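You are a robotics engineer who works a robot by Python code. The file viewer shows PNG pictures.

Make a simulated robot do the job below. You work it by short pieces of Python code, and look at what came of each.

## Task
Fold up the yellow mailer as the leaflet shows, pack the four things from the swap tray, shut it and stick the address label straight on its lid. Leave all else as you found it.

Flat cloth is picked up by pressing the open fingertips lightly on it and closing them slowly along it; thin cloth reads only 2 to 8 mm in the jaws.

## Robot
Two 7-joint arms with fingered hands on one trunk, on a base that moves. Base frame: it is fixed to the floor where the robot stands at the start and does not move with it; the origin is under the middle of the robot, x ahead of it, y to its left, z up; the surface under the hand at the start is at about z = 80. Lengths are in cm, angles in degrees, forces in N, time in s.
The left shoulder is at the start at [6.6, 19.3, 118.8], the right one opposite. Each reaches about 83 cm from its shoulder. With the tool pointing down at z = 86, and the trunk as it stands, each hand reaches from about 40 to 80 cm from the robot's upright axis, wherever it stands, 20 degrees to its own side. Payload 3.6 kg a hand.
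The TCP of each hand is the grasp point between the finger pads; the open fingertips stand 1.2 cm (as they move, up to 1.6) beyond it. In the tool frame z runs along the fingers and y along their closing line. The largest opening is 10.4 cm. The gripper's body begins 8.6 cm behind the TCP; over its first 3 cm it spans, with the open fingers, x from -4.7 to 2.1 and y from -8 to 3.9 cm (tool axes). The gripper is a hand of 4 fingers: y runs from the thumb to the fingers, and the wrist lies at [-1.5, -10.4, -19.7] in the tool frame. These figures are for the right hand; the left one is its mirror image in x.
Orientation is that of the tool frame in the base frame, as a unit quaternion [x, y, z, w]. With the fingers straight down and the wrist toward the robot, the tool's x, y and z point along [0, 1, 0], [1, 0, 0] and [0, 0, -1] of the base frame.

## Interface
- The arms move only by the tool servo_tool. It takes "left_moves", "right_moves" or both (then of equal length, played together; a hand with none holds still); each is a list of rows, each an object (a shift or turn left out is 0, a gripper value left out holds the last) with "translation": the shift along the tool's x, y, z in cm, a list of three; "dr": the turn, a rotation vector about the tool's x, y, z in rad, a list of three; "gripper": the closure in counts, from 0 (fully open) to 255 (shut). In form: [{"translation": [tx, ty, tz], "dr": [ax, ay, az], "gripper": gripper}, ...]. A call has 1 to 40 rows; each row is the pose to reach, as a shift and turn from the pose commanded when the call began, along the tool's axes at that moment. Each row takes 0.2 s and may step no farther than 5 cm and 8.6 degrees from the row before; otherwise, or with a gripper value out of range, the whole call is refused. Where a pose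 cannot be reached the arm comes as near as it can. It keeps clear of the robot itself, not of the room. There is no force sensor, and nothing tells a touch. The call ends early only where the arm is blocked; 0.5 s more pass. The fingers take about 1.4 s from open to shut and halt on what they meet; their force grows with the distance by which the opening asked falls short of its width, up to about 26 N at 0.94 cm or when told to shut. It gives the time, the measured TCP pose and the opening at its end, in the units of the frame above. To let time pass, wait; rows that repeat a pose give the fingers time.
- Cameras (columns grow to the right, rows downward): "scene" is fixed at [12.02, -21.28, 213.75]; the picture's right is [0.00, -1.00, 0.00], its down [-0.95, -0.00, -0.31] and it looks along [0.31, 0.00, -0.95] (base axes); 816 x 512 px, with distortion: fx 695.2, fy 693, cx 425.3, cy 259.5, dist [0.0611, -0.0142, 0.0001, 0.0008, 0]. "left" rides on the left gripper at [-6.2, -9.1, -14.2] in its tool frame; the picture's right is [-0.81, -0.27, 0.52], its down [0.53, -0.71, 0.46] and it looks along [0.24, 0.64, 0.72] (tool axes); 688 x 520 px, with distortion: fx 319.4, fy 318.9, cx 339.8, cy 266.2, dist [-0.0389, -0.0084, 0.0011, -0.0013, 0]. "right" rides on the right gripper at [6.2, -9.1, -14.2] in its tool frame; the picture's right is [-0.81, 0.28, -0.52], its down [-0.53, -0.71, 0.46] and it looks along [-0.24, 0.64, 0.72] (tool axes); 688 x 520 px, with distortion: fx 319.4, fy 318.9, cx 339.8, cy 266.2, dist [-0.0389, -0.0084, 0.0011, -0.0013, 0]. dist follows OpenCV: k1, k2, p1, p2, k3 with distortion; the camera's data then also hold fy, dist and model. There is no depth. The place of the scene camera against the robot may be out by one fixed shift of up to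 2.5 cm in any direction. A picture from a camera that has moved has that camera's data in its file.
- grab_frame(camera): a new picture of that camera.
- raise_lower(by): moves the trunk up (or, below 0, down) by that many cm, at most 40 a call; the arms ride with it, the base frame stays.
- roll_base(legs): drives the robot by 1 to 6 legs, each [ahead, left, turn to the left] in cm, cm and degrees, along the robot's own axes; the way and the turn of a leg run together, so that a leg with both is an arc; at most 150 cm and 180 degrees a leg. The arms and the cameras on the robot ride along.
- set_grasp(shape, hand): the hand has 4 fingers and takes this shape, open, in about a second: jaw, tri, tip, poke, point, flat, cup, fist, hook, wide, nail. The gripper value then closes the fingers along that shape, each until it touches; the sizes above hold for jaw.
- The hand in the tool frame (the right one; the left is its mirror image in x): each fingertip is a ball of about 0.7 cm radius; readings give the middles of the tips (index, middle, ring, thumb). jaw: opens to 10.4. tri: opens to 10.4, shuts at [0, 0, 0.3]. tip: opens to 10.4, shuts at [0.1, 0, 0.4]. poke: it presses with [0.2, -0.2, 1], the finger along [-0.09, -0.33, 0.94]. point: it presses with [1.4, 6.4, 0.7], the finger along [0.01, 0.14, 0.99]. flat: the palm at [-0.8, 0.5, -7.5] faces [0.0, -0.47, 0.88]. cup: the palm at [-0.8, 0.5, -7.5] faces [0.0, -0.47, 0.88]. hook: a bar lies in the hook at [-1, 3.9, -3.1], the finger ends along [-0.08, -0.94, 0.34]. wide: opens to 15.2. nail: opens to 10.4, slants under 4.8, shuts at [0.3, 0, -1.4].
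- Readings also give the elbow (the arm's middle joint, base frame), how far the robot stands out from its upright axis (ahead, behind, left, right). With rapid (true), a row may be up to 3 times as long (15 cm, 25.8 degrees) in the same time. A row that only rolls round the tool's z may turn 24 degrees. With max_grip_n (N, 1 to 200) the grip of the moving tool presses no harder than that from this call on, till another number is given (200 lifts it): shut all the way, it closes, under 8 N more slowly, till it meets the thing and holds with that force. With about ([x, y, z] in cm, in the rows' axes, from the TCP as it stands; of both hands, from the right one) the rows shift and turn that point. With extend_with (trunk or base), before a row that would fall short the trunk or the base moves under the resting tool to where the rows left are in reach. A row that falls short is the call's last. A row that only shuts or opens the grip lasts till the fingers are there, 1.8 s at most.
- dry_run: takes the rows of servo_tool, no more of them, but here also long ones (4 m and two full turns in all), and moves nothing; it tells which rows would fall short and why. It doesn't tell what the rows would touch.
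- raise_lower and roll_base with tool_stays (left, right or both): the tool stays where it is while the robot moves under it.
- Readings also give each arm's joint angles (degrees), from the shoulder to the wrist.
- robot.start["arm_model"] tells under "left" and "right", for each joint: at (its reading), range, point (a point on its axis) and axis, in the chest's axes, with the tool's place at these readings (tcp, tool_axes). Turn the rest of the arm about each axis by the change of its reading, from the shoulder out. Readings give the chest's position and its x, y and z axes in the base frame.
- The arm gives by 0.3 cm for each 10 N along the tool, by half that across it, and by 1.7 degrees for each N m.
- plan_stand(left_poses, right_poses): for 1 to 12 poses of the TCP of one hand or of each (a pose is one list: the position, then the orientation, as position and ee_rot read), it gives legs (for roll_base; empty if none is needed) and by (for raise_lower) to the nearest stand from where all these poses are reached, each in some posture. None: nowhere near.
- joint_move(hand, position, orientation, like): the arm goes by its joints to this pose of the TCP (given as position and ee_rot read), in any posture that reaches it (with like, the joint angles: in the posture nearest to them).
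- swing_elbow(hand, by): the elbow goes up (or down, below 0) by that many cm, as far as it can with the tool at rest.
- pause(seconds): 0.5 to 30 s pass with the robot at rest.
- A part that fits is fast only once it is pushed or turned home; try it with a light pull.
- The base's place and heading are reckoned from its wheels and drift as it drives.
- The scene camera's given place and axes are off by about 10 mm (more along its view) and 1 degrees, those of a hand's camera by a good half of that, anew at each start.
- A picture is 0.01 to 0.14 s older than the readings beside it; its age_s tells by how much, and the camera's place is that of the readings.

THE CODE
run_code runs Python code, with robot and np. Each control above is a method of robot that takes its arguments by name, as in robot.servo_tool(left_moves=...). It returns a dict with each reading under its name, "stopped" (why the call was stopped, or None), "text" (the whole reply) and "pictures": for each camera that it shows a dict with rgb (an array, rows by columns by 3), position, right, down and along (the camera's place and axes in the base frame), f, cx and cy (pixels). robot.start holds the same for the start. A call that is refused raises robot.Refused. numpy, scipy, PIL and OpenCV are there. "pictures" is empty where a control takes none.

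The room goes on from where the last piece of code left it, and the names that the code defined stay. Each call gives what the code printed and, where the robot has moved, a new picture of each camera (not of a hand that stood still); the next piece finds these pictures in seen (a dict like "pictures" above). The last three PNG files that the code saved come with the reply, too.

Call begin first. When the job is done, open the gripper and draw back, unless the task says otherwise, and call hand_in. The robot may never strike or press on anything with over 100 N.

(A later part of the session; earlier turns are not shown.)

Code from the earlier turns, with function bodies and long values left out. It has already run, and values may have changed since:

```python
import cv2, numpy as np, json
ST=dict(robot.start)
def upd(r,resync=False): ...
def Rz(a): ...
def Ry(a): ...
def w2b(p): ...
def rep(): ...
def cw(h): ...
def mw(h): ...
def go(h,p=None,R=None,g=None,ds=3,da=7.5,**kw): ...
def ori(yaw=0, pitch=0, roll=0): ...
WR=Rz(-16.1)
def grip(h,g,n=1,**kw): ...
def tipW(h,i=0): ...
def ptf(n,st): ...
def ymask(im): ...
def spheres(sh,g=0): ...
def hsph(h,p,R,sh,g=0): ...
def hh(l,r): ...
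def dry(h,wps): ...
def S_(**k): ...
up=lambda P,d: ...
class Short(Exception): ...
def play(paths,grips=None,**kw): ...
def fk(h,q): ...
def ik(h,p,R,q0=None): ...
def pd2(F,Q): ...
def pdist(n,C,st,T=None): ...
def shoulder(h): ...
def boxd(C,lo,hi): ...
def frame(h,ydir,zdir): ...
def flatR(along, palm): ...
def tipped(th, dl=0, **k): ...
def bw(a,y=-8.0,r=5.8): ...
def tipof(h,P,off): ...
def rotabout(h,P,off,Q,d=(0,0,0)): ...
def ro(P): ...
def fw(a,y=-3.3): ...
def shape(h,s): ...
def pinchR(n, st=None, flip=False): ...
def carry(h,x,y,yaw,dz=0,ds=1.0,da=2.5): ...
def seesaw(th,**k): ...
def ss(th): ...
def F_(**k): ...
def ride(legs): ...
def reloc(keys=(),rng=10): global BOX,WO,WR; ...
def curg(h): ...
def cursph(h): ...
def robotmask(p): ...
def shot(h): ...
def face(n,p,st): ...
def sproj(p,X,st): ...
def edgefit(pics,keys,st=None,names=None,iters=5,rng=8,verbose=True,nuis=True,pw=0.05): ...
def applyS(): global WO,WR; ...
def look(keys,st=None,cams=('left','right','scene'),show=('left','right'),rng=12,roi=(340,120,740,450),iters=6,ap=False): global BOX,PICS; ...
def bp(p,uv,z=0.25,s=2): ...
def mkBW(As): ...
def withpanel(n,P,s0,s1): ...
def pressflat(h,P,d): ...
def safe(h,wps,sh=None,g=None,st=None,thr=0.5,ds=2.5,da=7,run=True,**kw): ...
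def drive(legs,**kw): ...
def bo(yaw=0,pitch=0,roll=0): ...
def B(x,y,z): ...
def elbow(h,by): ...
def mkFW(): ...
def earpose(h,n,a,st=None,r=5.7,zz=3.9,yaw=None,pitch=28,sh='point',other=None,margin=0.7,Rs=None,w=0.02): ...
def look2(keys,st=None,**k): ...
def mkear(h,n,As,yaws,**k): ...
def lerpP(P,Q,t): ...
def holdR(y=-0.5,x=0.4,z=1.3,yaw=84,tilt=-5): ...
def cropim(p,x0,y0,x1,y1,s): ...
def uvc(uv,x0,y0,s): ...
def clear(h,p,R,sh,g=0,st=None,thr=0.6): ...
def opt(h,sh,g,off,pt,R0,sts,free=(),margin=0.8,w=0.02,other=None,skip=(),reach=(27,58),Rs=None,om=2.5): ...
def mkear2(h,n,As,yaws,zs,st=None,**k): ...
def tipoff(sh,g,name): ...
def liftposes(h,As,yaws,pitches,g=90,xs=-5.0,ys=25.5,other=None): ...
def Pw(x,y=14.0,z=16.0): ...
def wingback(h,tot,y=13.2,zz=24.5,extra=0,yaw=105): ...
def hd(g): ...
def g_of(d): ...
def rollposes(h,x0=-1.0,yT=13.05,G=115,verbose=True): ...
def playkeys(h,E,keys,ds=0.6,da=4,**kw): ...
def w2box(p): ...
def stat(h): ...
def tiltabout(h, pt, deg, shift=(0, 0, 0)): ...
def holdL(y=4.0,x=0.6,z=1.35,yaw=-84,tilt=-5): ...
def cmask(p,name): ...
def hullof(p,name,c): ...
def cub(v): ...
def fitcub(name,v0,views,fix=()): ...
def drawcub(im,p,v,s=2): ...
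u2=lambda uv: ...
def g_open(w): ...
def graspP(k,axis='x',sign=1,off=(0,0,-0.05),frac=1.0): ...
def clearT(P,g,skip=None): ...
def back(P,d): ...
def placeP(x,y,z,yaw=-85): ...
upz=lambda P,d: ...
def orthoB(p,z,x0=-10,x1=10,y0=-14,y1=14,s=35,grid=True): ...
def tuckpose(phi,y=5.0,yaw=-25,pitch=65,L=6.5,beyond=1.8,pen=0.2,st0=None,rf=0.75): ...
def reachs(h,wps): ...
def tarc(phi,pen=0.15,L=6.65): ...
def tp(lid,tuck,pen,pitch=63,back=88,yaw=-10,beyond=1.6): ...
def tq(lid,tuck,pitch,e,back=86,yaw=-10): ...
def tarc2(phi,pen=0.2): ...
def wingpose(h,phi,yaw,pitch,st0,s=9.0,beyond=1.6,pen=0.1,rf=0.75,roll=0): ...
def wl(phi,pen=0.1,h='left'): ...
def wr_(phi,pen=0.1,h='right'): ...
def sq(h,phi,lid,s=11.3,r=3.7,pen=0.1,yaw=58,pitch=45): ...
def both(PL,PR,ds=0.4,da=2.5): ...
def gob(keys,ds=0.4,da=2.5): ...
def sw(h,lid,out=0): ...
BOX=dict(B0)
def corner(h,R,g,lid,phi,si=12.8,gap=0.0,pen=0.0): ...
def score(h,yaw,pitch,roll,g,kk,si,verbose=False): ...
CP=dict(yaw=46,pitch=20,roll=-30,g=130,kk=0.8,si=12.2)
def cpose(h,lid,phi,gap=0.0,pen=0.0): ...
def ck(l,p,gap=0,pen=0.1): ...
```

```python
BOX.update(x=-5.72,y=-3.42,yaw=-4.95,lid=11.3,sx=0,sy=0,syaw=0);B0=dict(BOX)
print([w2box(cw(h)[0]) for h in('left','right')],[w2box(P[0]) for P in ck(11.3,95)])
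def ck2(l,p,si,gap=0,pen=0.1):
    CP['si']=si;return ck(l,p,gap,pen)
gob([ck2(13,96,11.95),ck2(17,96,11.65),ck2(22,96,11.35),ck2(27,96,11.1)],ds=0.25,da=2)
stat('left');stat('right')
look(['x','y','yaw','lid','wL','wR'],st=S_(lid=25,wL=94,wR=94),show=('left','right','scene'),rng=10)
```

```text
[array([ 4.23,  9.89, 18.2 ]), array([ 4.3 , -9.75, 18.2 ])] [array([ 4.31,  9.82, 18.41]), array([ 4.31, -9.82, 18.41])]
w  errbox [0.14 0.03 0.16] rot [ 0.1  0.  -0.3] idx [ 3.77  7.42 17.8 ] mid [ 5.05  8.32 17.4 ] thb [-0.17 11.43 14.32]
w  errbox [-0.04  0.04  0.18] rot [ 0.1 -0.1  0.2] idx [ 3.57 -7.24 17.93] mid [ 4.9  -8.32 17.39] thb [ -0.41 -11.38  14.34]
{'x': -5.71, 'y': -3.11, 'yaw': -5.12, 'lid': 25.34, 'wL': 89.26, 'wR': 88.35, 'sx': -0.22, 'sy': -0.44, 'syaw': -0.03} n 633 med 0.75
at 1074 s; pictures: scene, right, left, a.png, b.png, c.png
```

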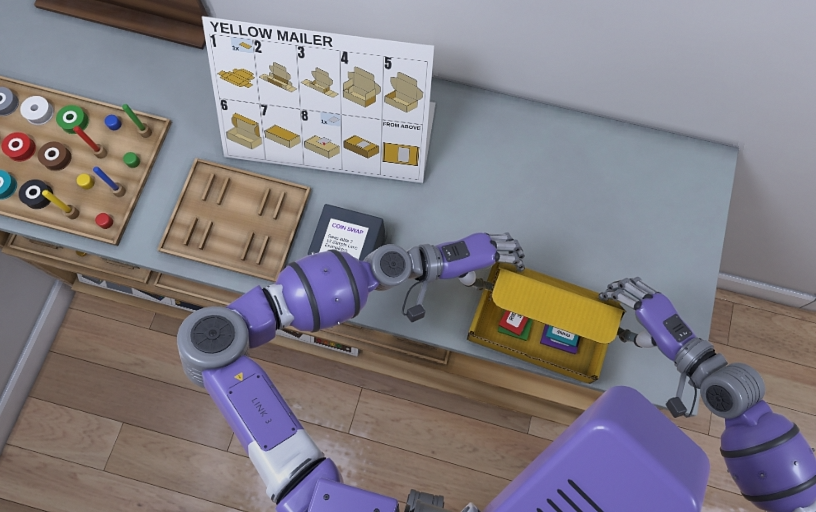

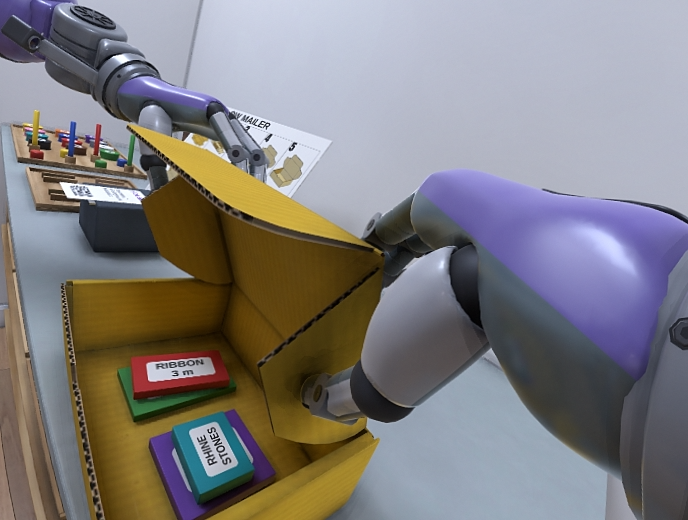

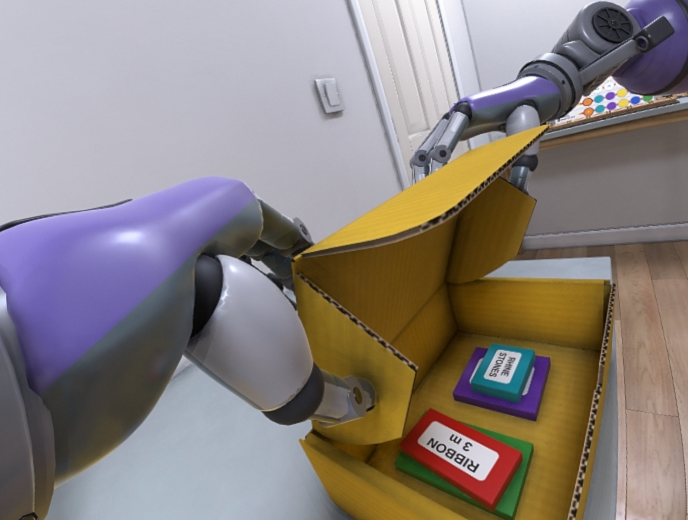

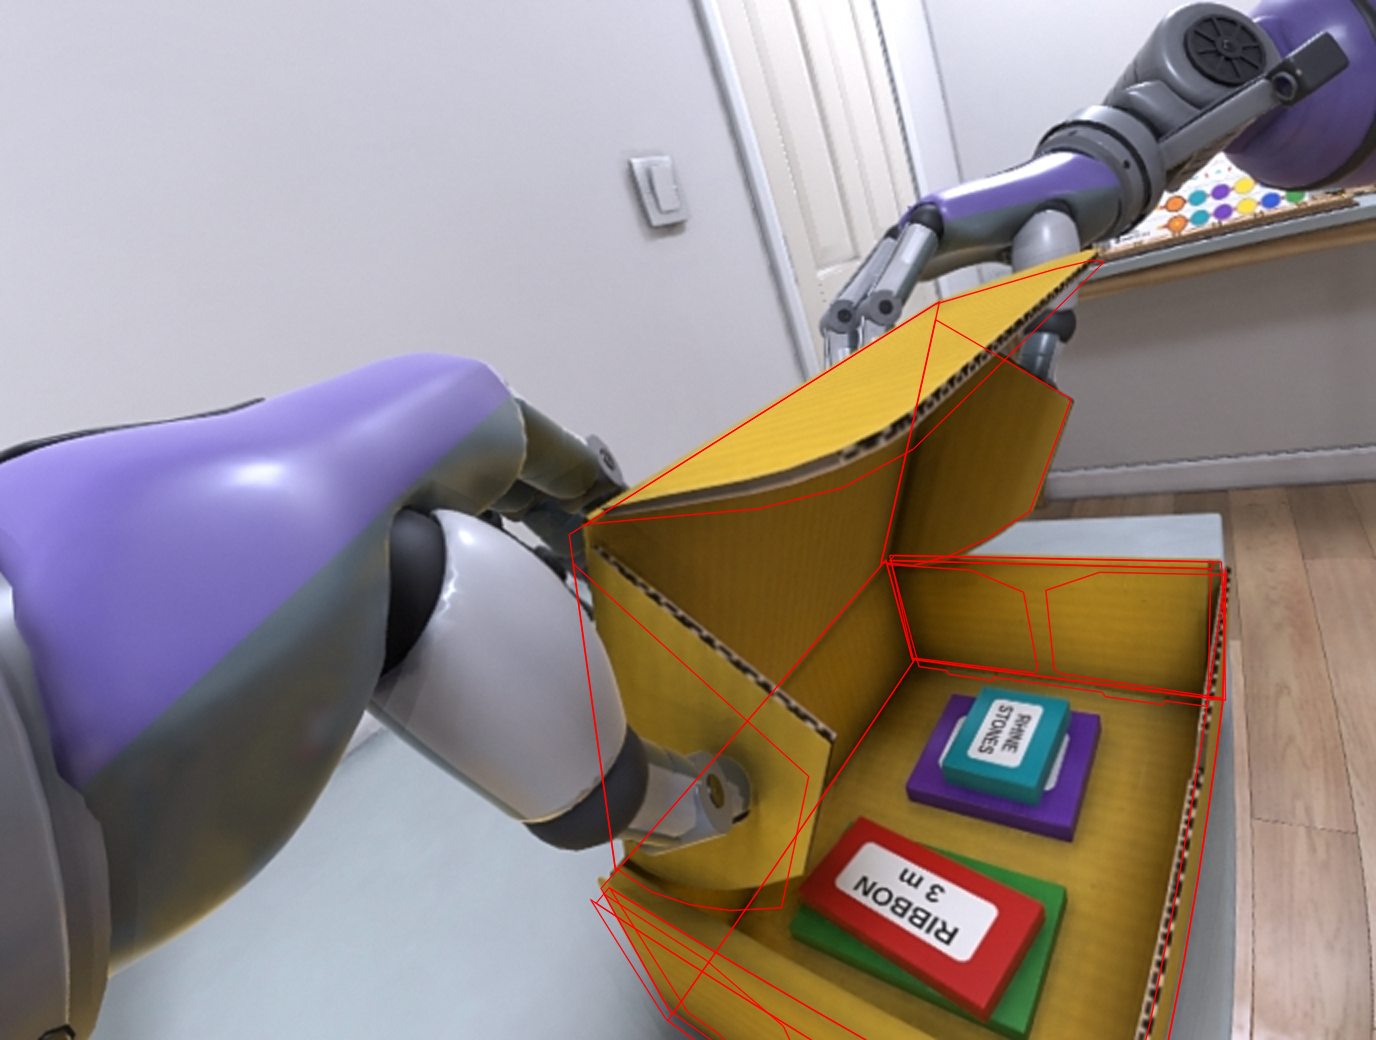

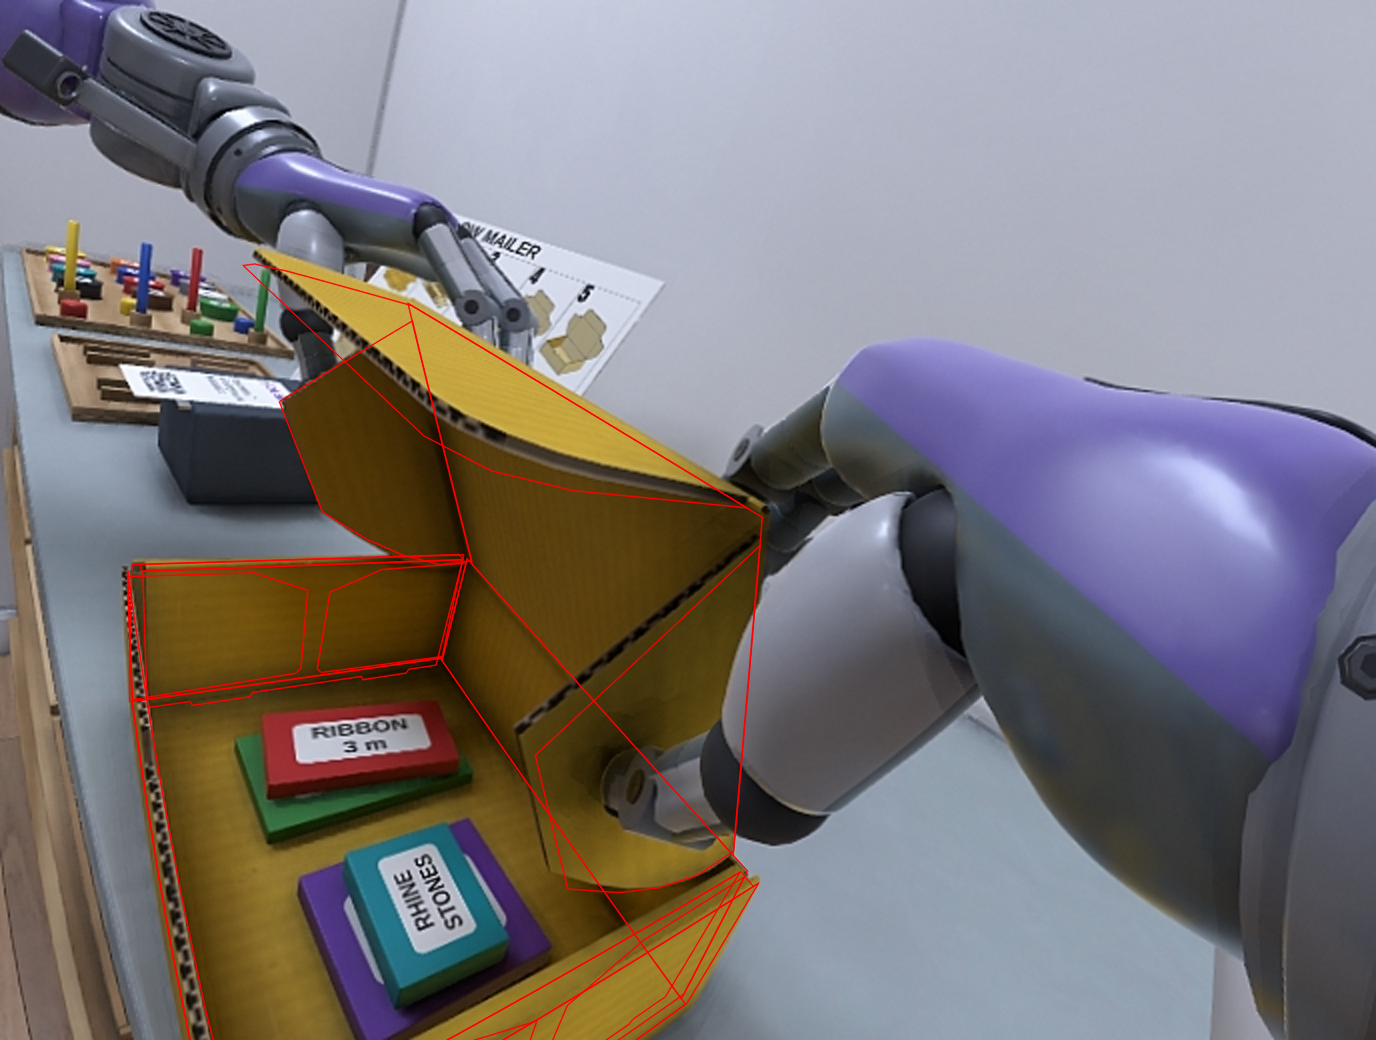

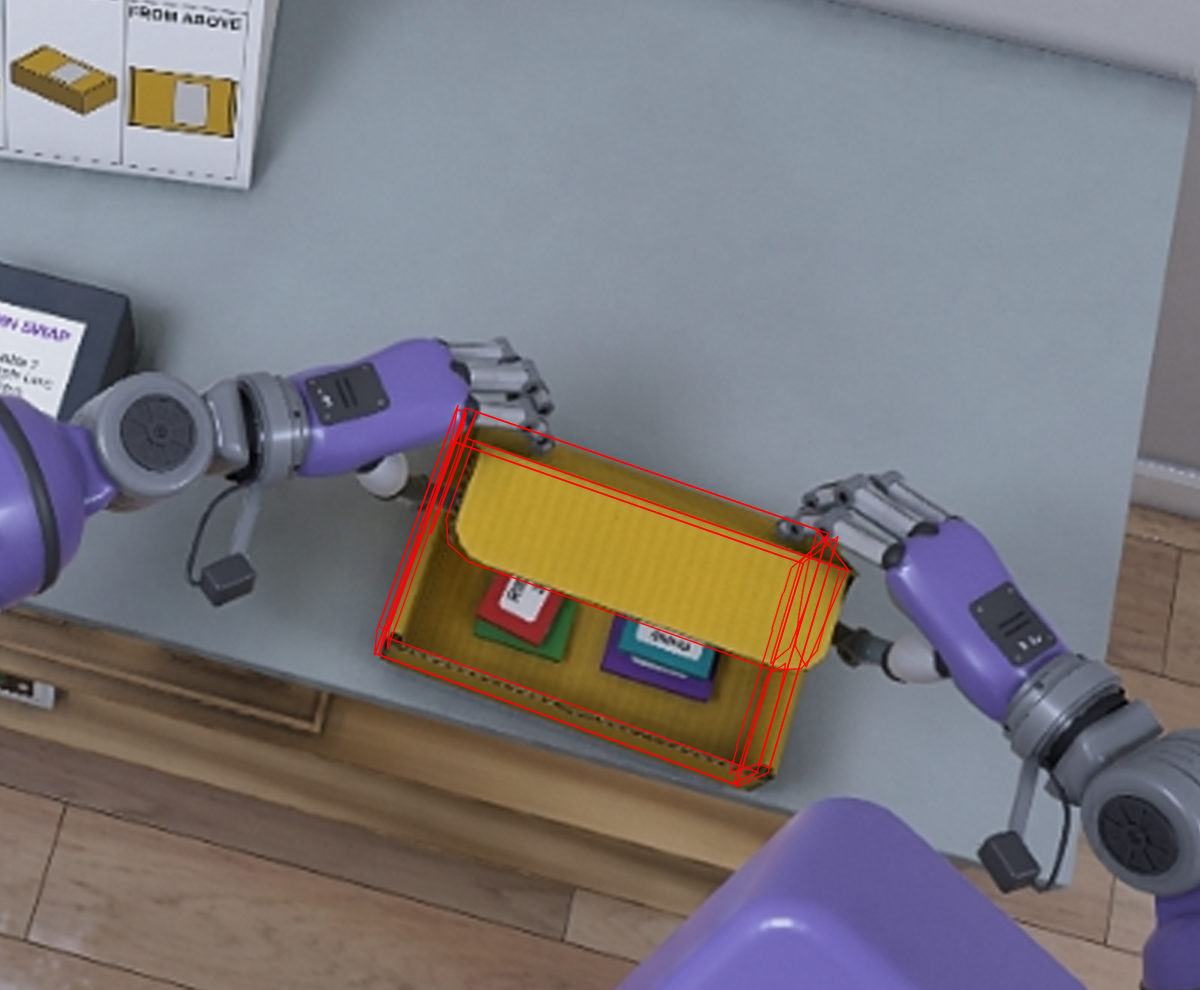

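```python
BOX=dict(B0);BOX.update(x=-5.82,y=-3.4,yaw=-5.05);B0=dict(BOX)
gob([ck2(32,95,11.0),ck2(38,94,11.0)],ds=0.25,da=2)
stat('left');stat('right')
e=[np.linalg.norm(mw(h)[0]-cw(h)[0]) for h in('left','right')];print(e)
if max(e)<0.55:
    gob([ck2(44,92,11.1),ck2(50,90,11.3),ck2(56,89,11.5)],ds=0.3,da=2)
    stat('left');stat('right')
look(['x','y','yaw','lid','tuck'],st=S_(lid=54,wL=90,wR=90),show=('left','right','scene'),rng=10)
```

```text
w  errbox [0.03 0.07 0.12] rot [ 0.   0.  -0.2] idx [ 1.83  7.6  16.7 ] mid [ 3.17  8.51 16.51] thb [-1.48 11.67 12.72]
w  errbox [-0.15 -0.09 -0.02] rot [ 0.2 -0.  -0.1] idx [ 1.64 -7.52 16.67] mid [ 3.03 -8.61 16.34] thb [ -1.57 -11.65  12.6 ]
[np.float64(0.1407164606983898), np.float64(0.18034739515751927)]
w  errbox [0.08 0.05 0.08] rot [0.1 0.1 0.2] idx [-1.12  7.84 14.72] mid [ 0.27  8.87 14.79] thb [-3.25 11.91 10.  ]
w  errbox [-0.02  0.02  0.07] rot [ 0.1  0.3 -0.1] idx [-1.17 -7.85 14.6 ] mid [ 0.23 -8.85 14.76] thb [ -3.33 -11.9   10.01]
{'x': -5.87, 'y': -2.76, 'yaw': -5.77, 'lid': 55.66, 'tuck': 73.84, 'sx': -1.27, 'sy': -0.72, 'syaw': -0.17} n 364 med 0.65
at 1080 s; pictures: scene, right, left, a.png, b.png, c.png
```

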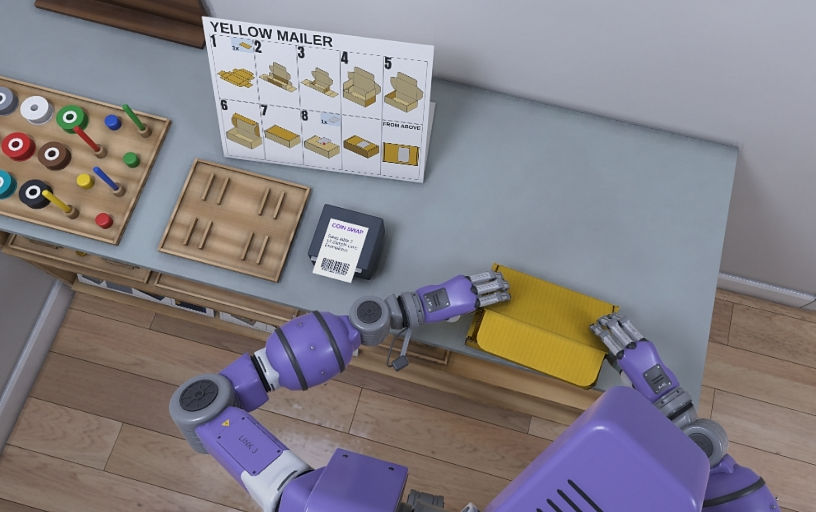

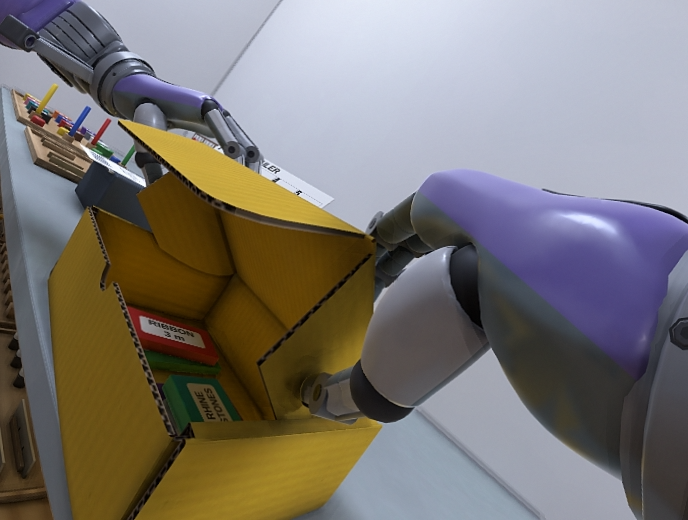

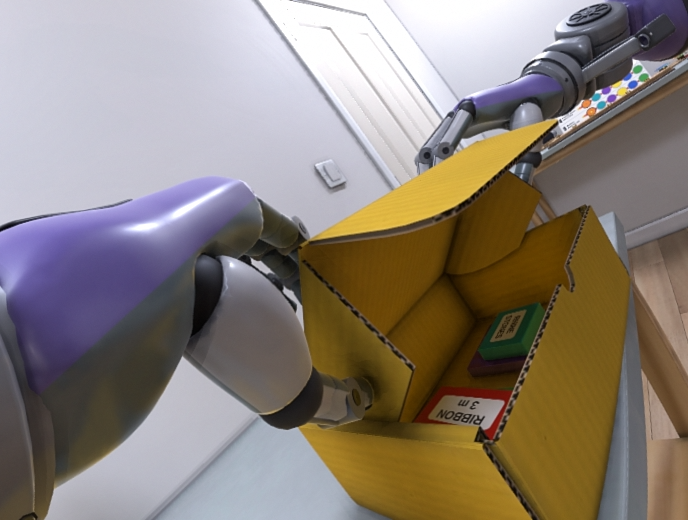

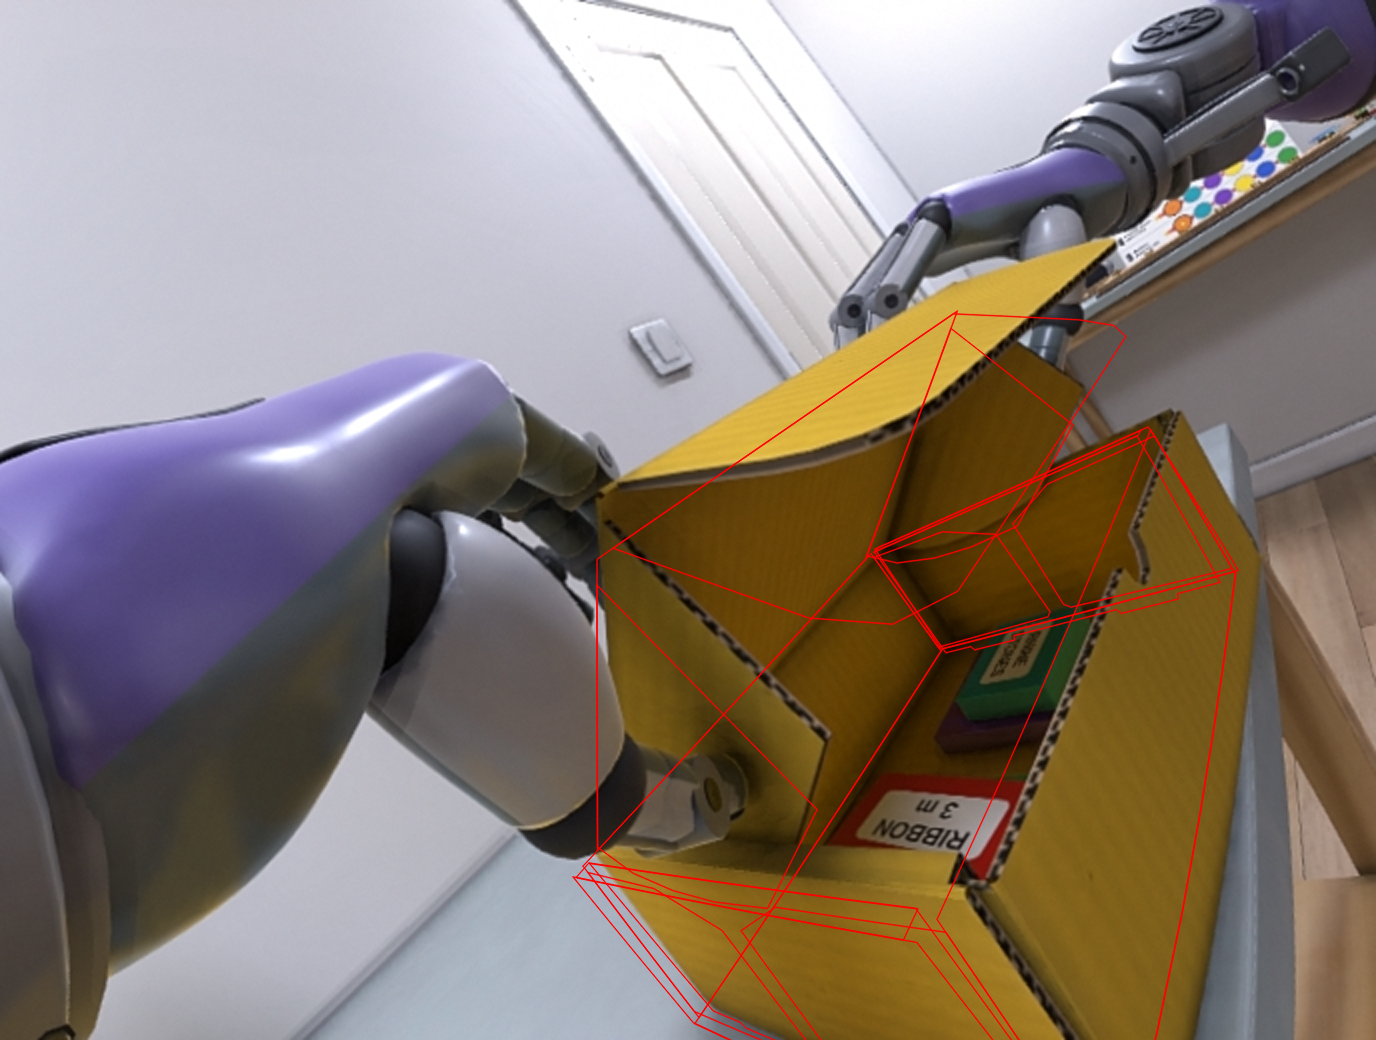

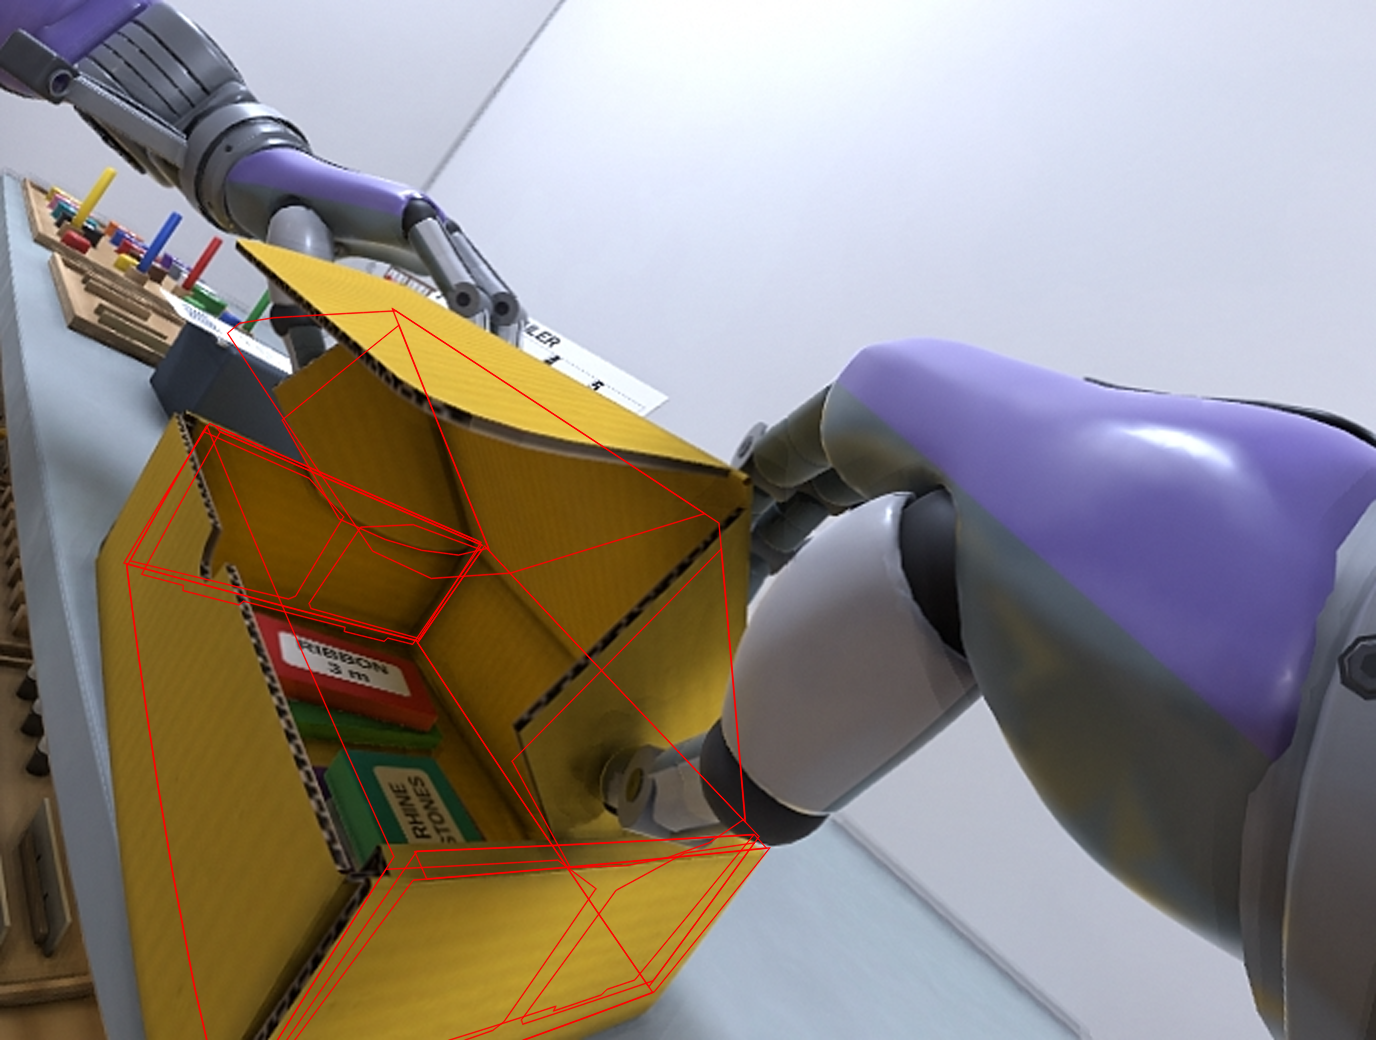

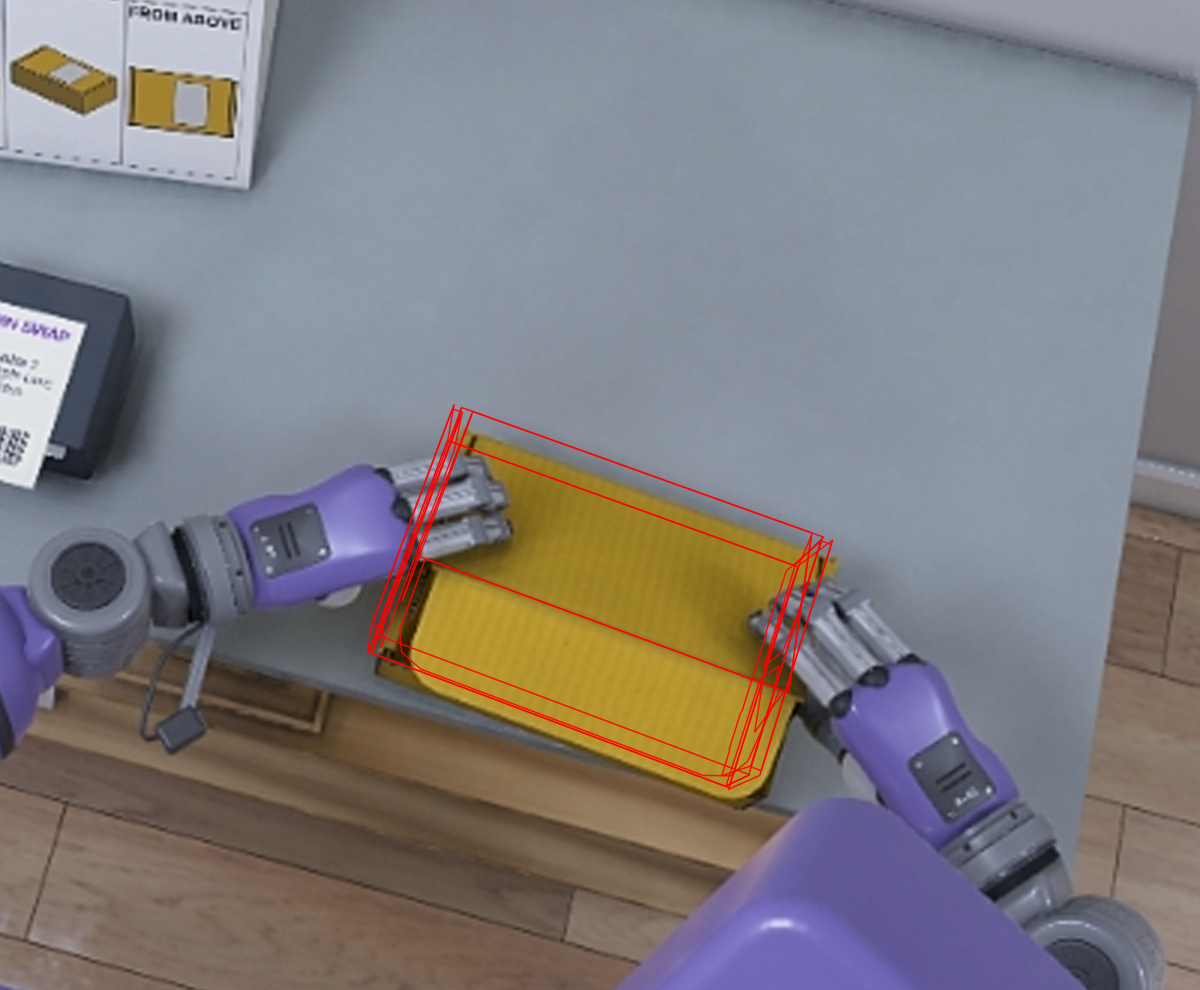

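```python
BOX=dict(B0)
look(['x','y','yaw','lid','tuck'],st=S_(x=-7.1,y=-3.5,yaw=-5.5,lid=50,tuck=63,wL=90,wR=90),show=('left','right','scene'),rng=10)
stat('left');stat('right')
```

```text
{'x': -7.04, 'y': -3.47, 'yaw': -4.91, 'lid': 50.63, 'tuck': 60.61, 'sx': -0.08, 'sy': -0.13, 'syaw': -0.99} n 503 med 0.79
w  errbox [0.08 0.05 0.08] rot [0.1 0.1 0.2] idx [ 0.11  8.01 14.72] mid [ 1.5   9.04 14.79] thb [-2.01 12.09 10.  ]
w  errbox [-0.02  0.02  0.07] rot [ 0.1  0.3 -0.1] idx [ 0.03 -7.67 14.6 ] mid [ 1.41 -8.68 14.76] thb [ -2.15 -11.71  10.01]
at 1080 s; pictures: a.png, b.png, c.png
```

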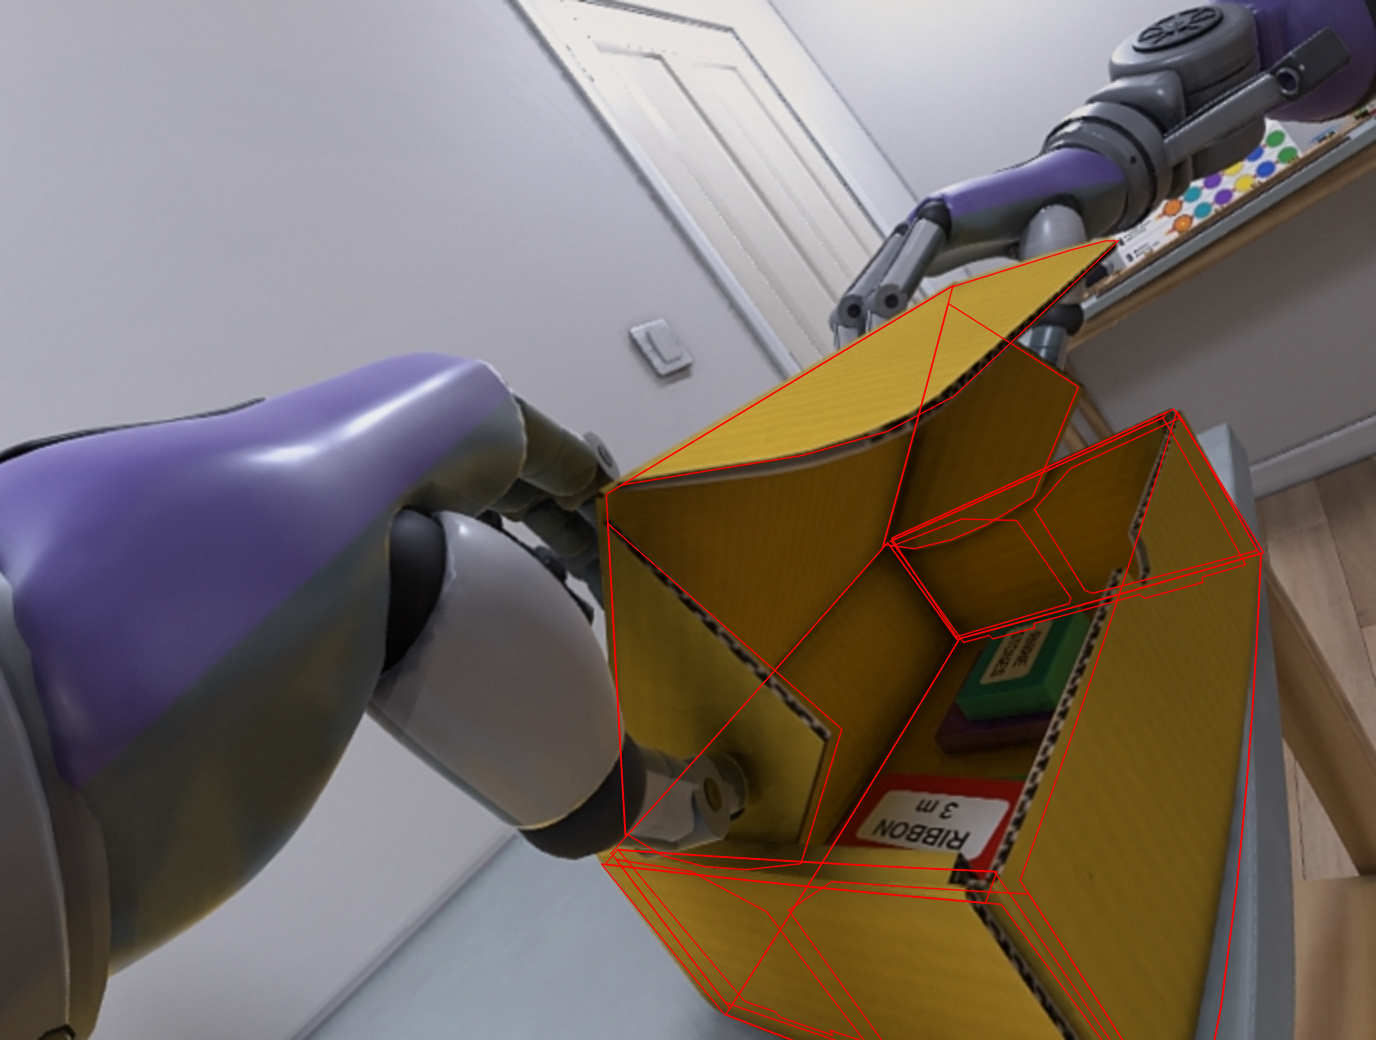

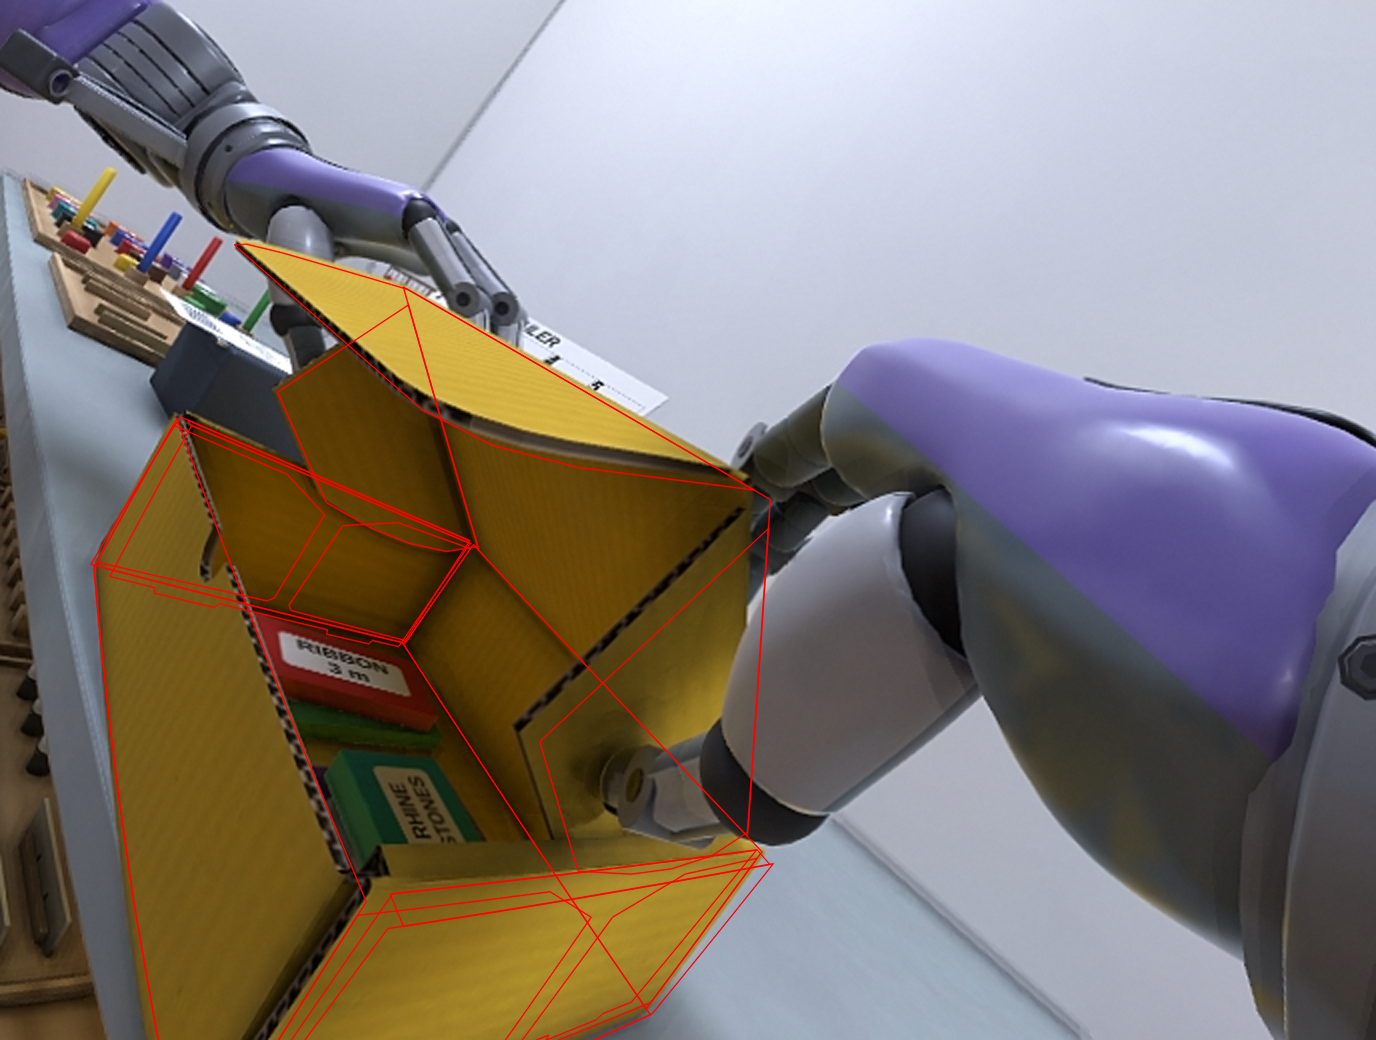

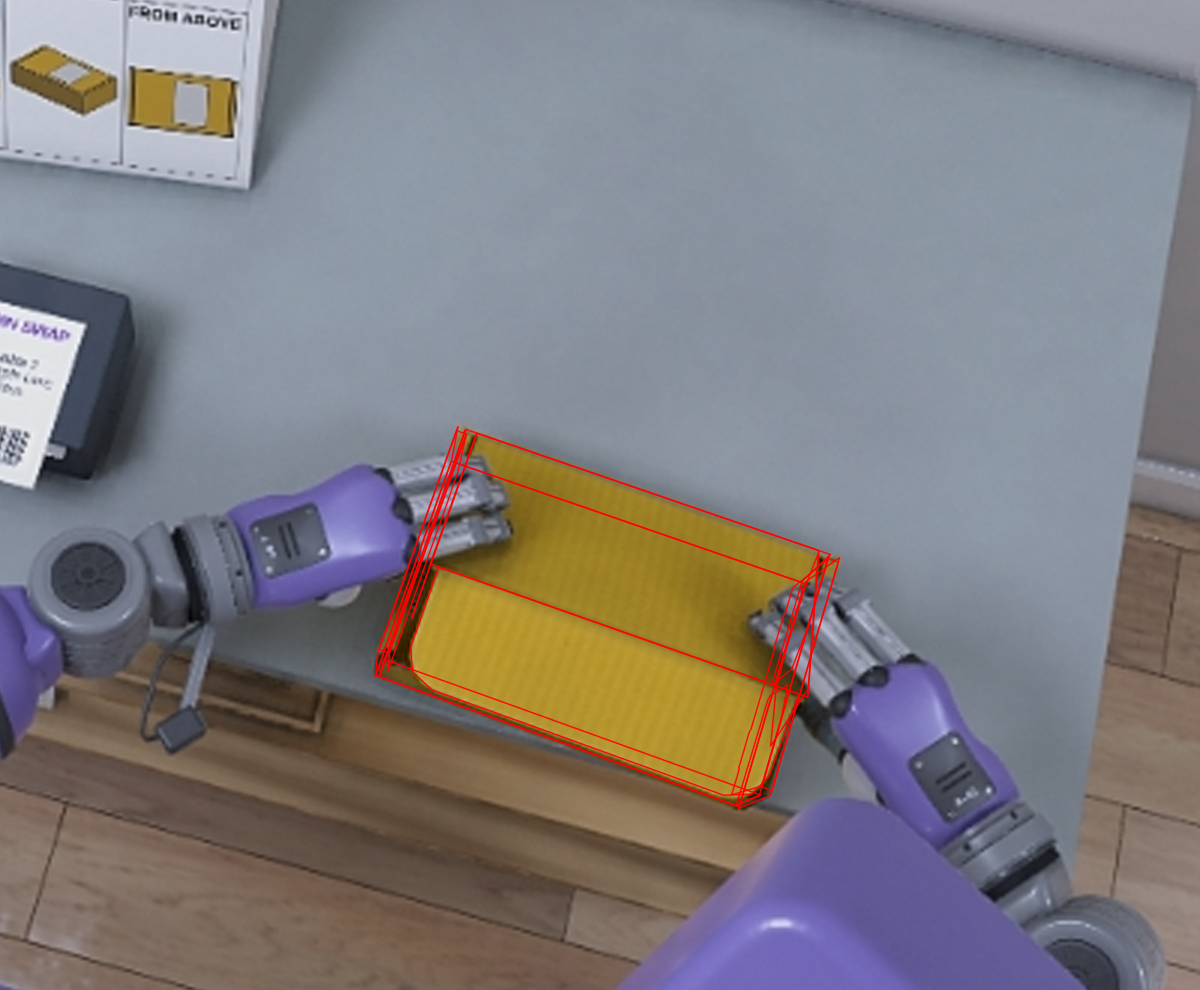

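```python
BOX.update(x=-7.05,y=-3.5,yaw=-5.4,lid=50.5,tuck=61,wL=89,wR=89,sx=0,sy=0,syaw=0);B0=dict(BOX)
Rl,tl=ptf('lid',BOX);nout=-Rl[:,2];ey=Rl[:,1]
pl,Ra=cw('left');pr,Rb=cw('right')
gob([((pl+ey*0.6,Ra),(pr-ey*0.6,Rb)),((pl+ey*0.8+nout*1.2,Ra),(pr-ey*0.8+nout*1.2,Rb))],ds=0.25)
upd(robot.pause(seconds=2))
look(['x','y','yaw','lid','tuck'],st=S_(lid=47),show=('left','right'),rng=12)
Rl,tl=ptf('lid',BOX);print([np.round((tipW(h,0)-tl)@Rl-[14.9,0,0],2) for h in('left','right')])
```

```text
{'x': -7.08, 'y': -3.04, 'yaw': -5.38, 'lid': 44.8, 'tuck': 55.28, 'sx': -0.09, 'sy': -0.66, 'syaw': -1.13} n 505 med 0.89
[array([10.46,  8.42, -0.66]), array([10.59, -8.78, -0.67])]
at 1084 s; pictures: scene, right, left, a.png, b.png
```

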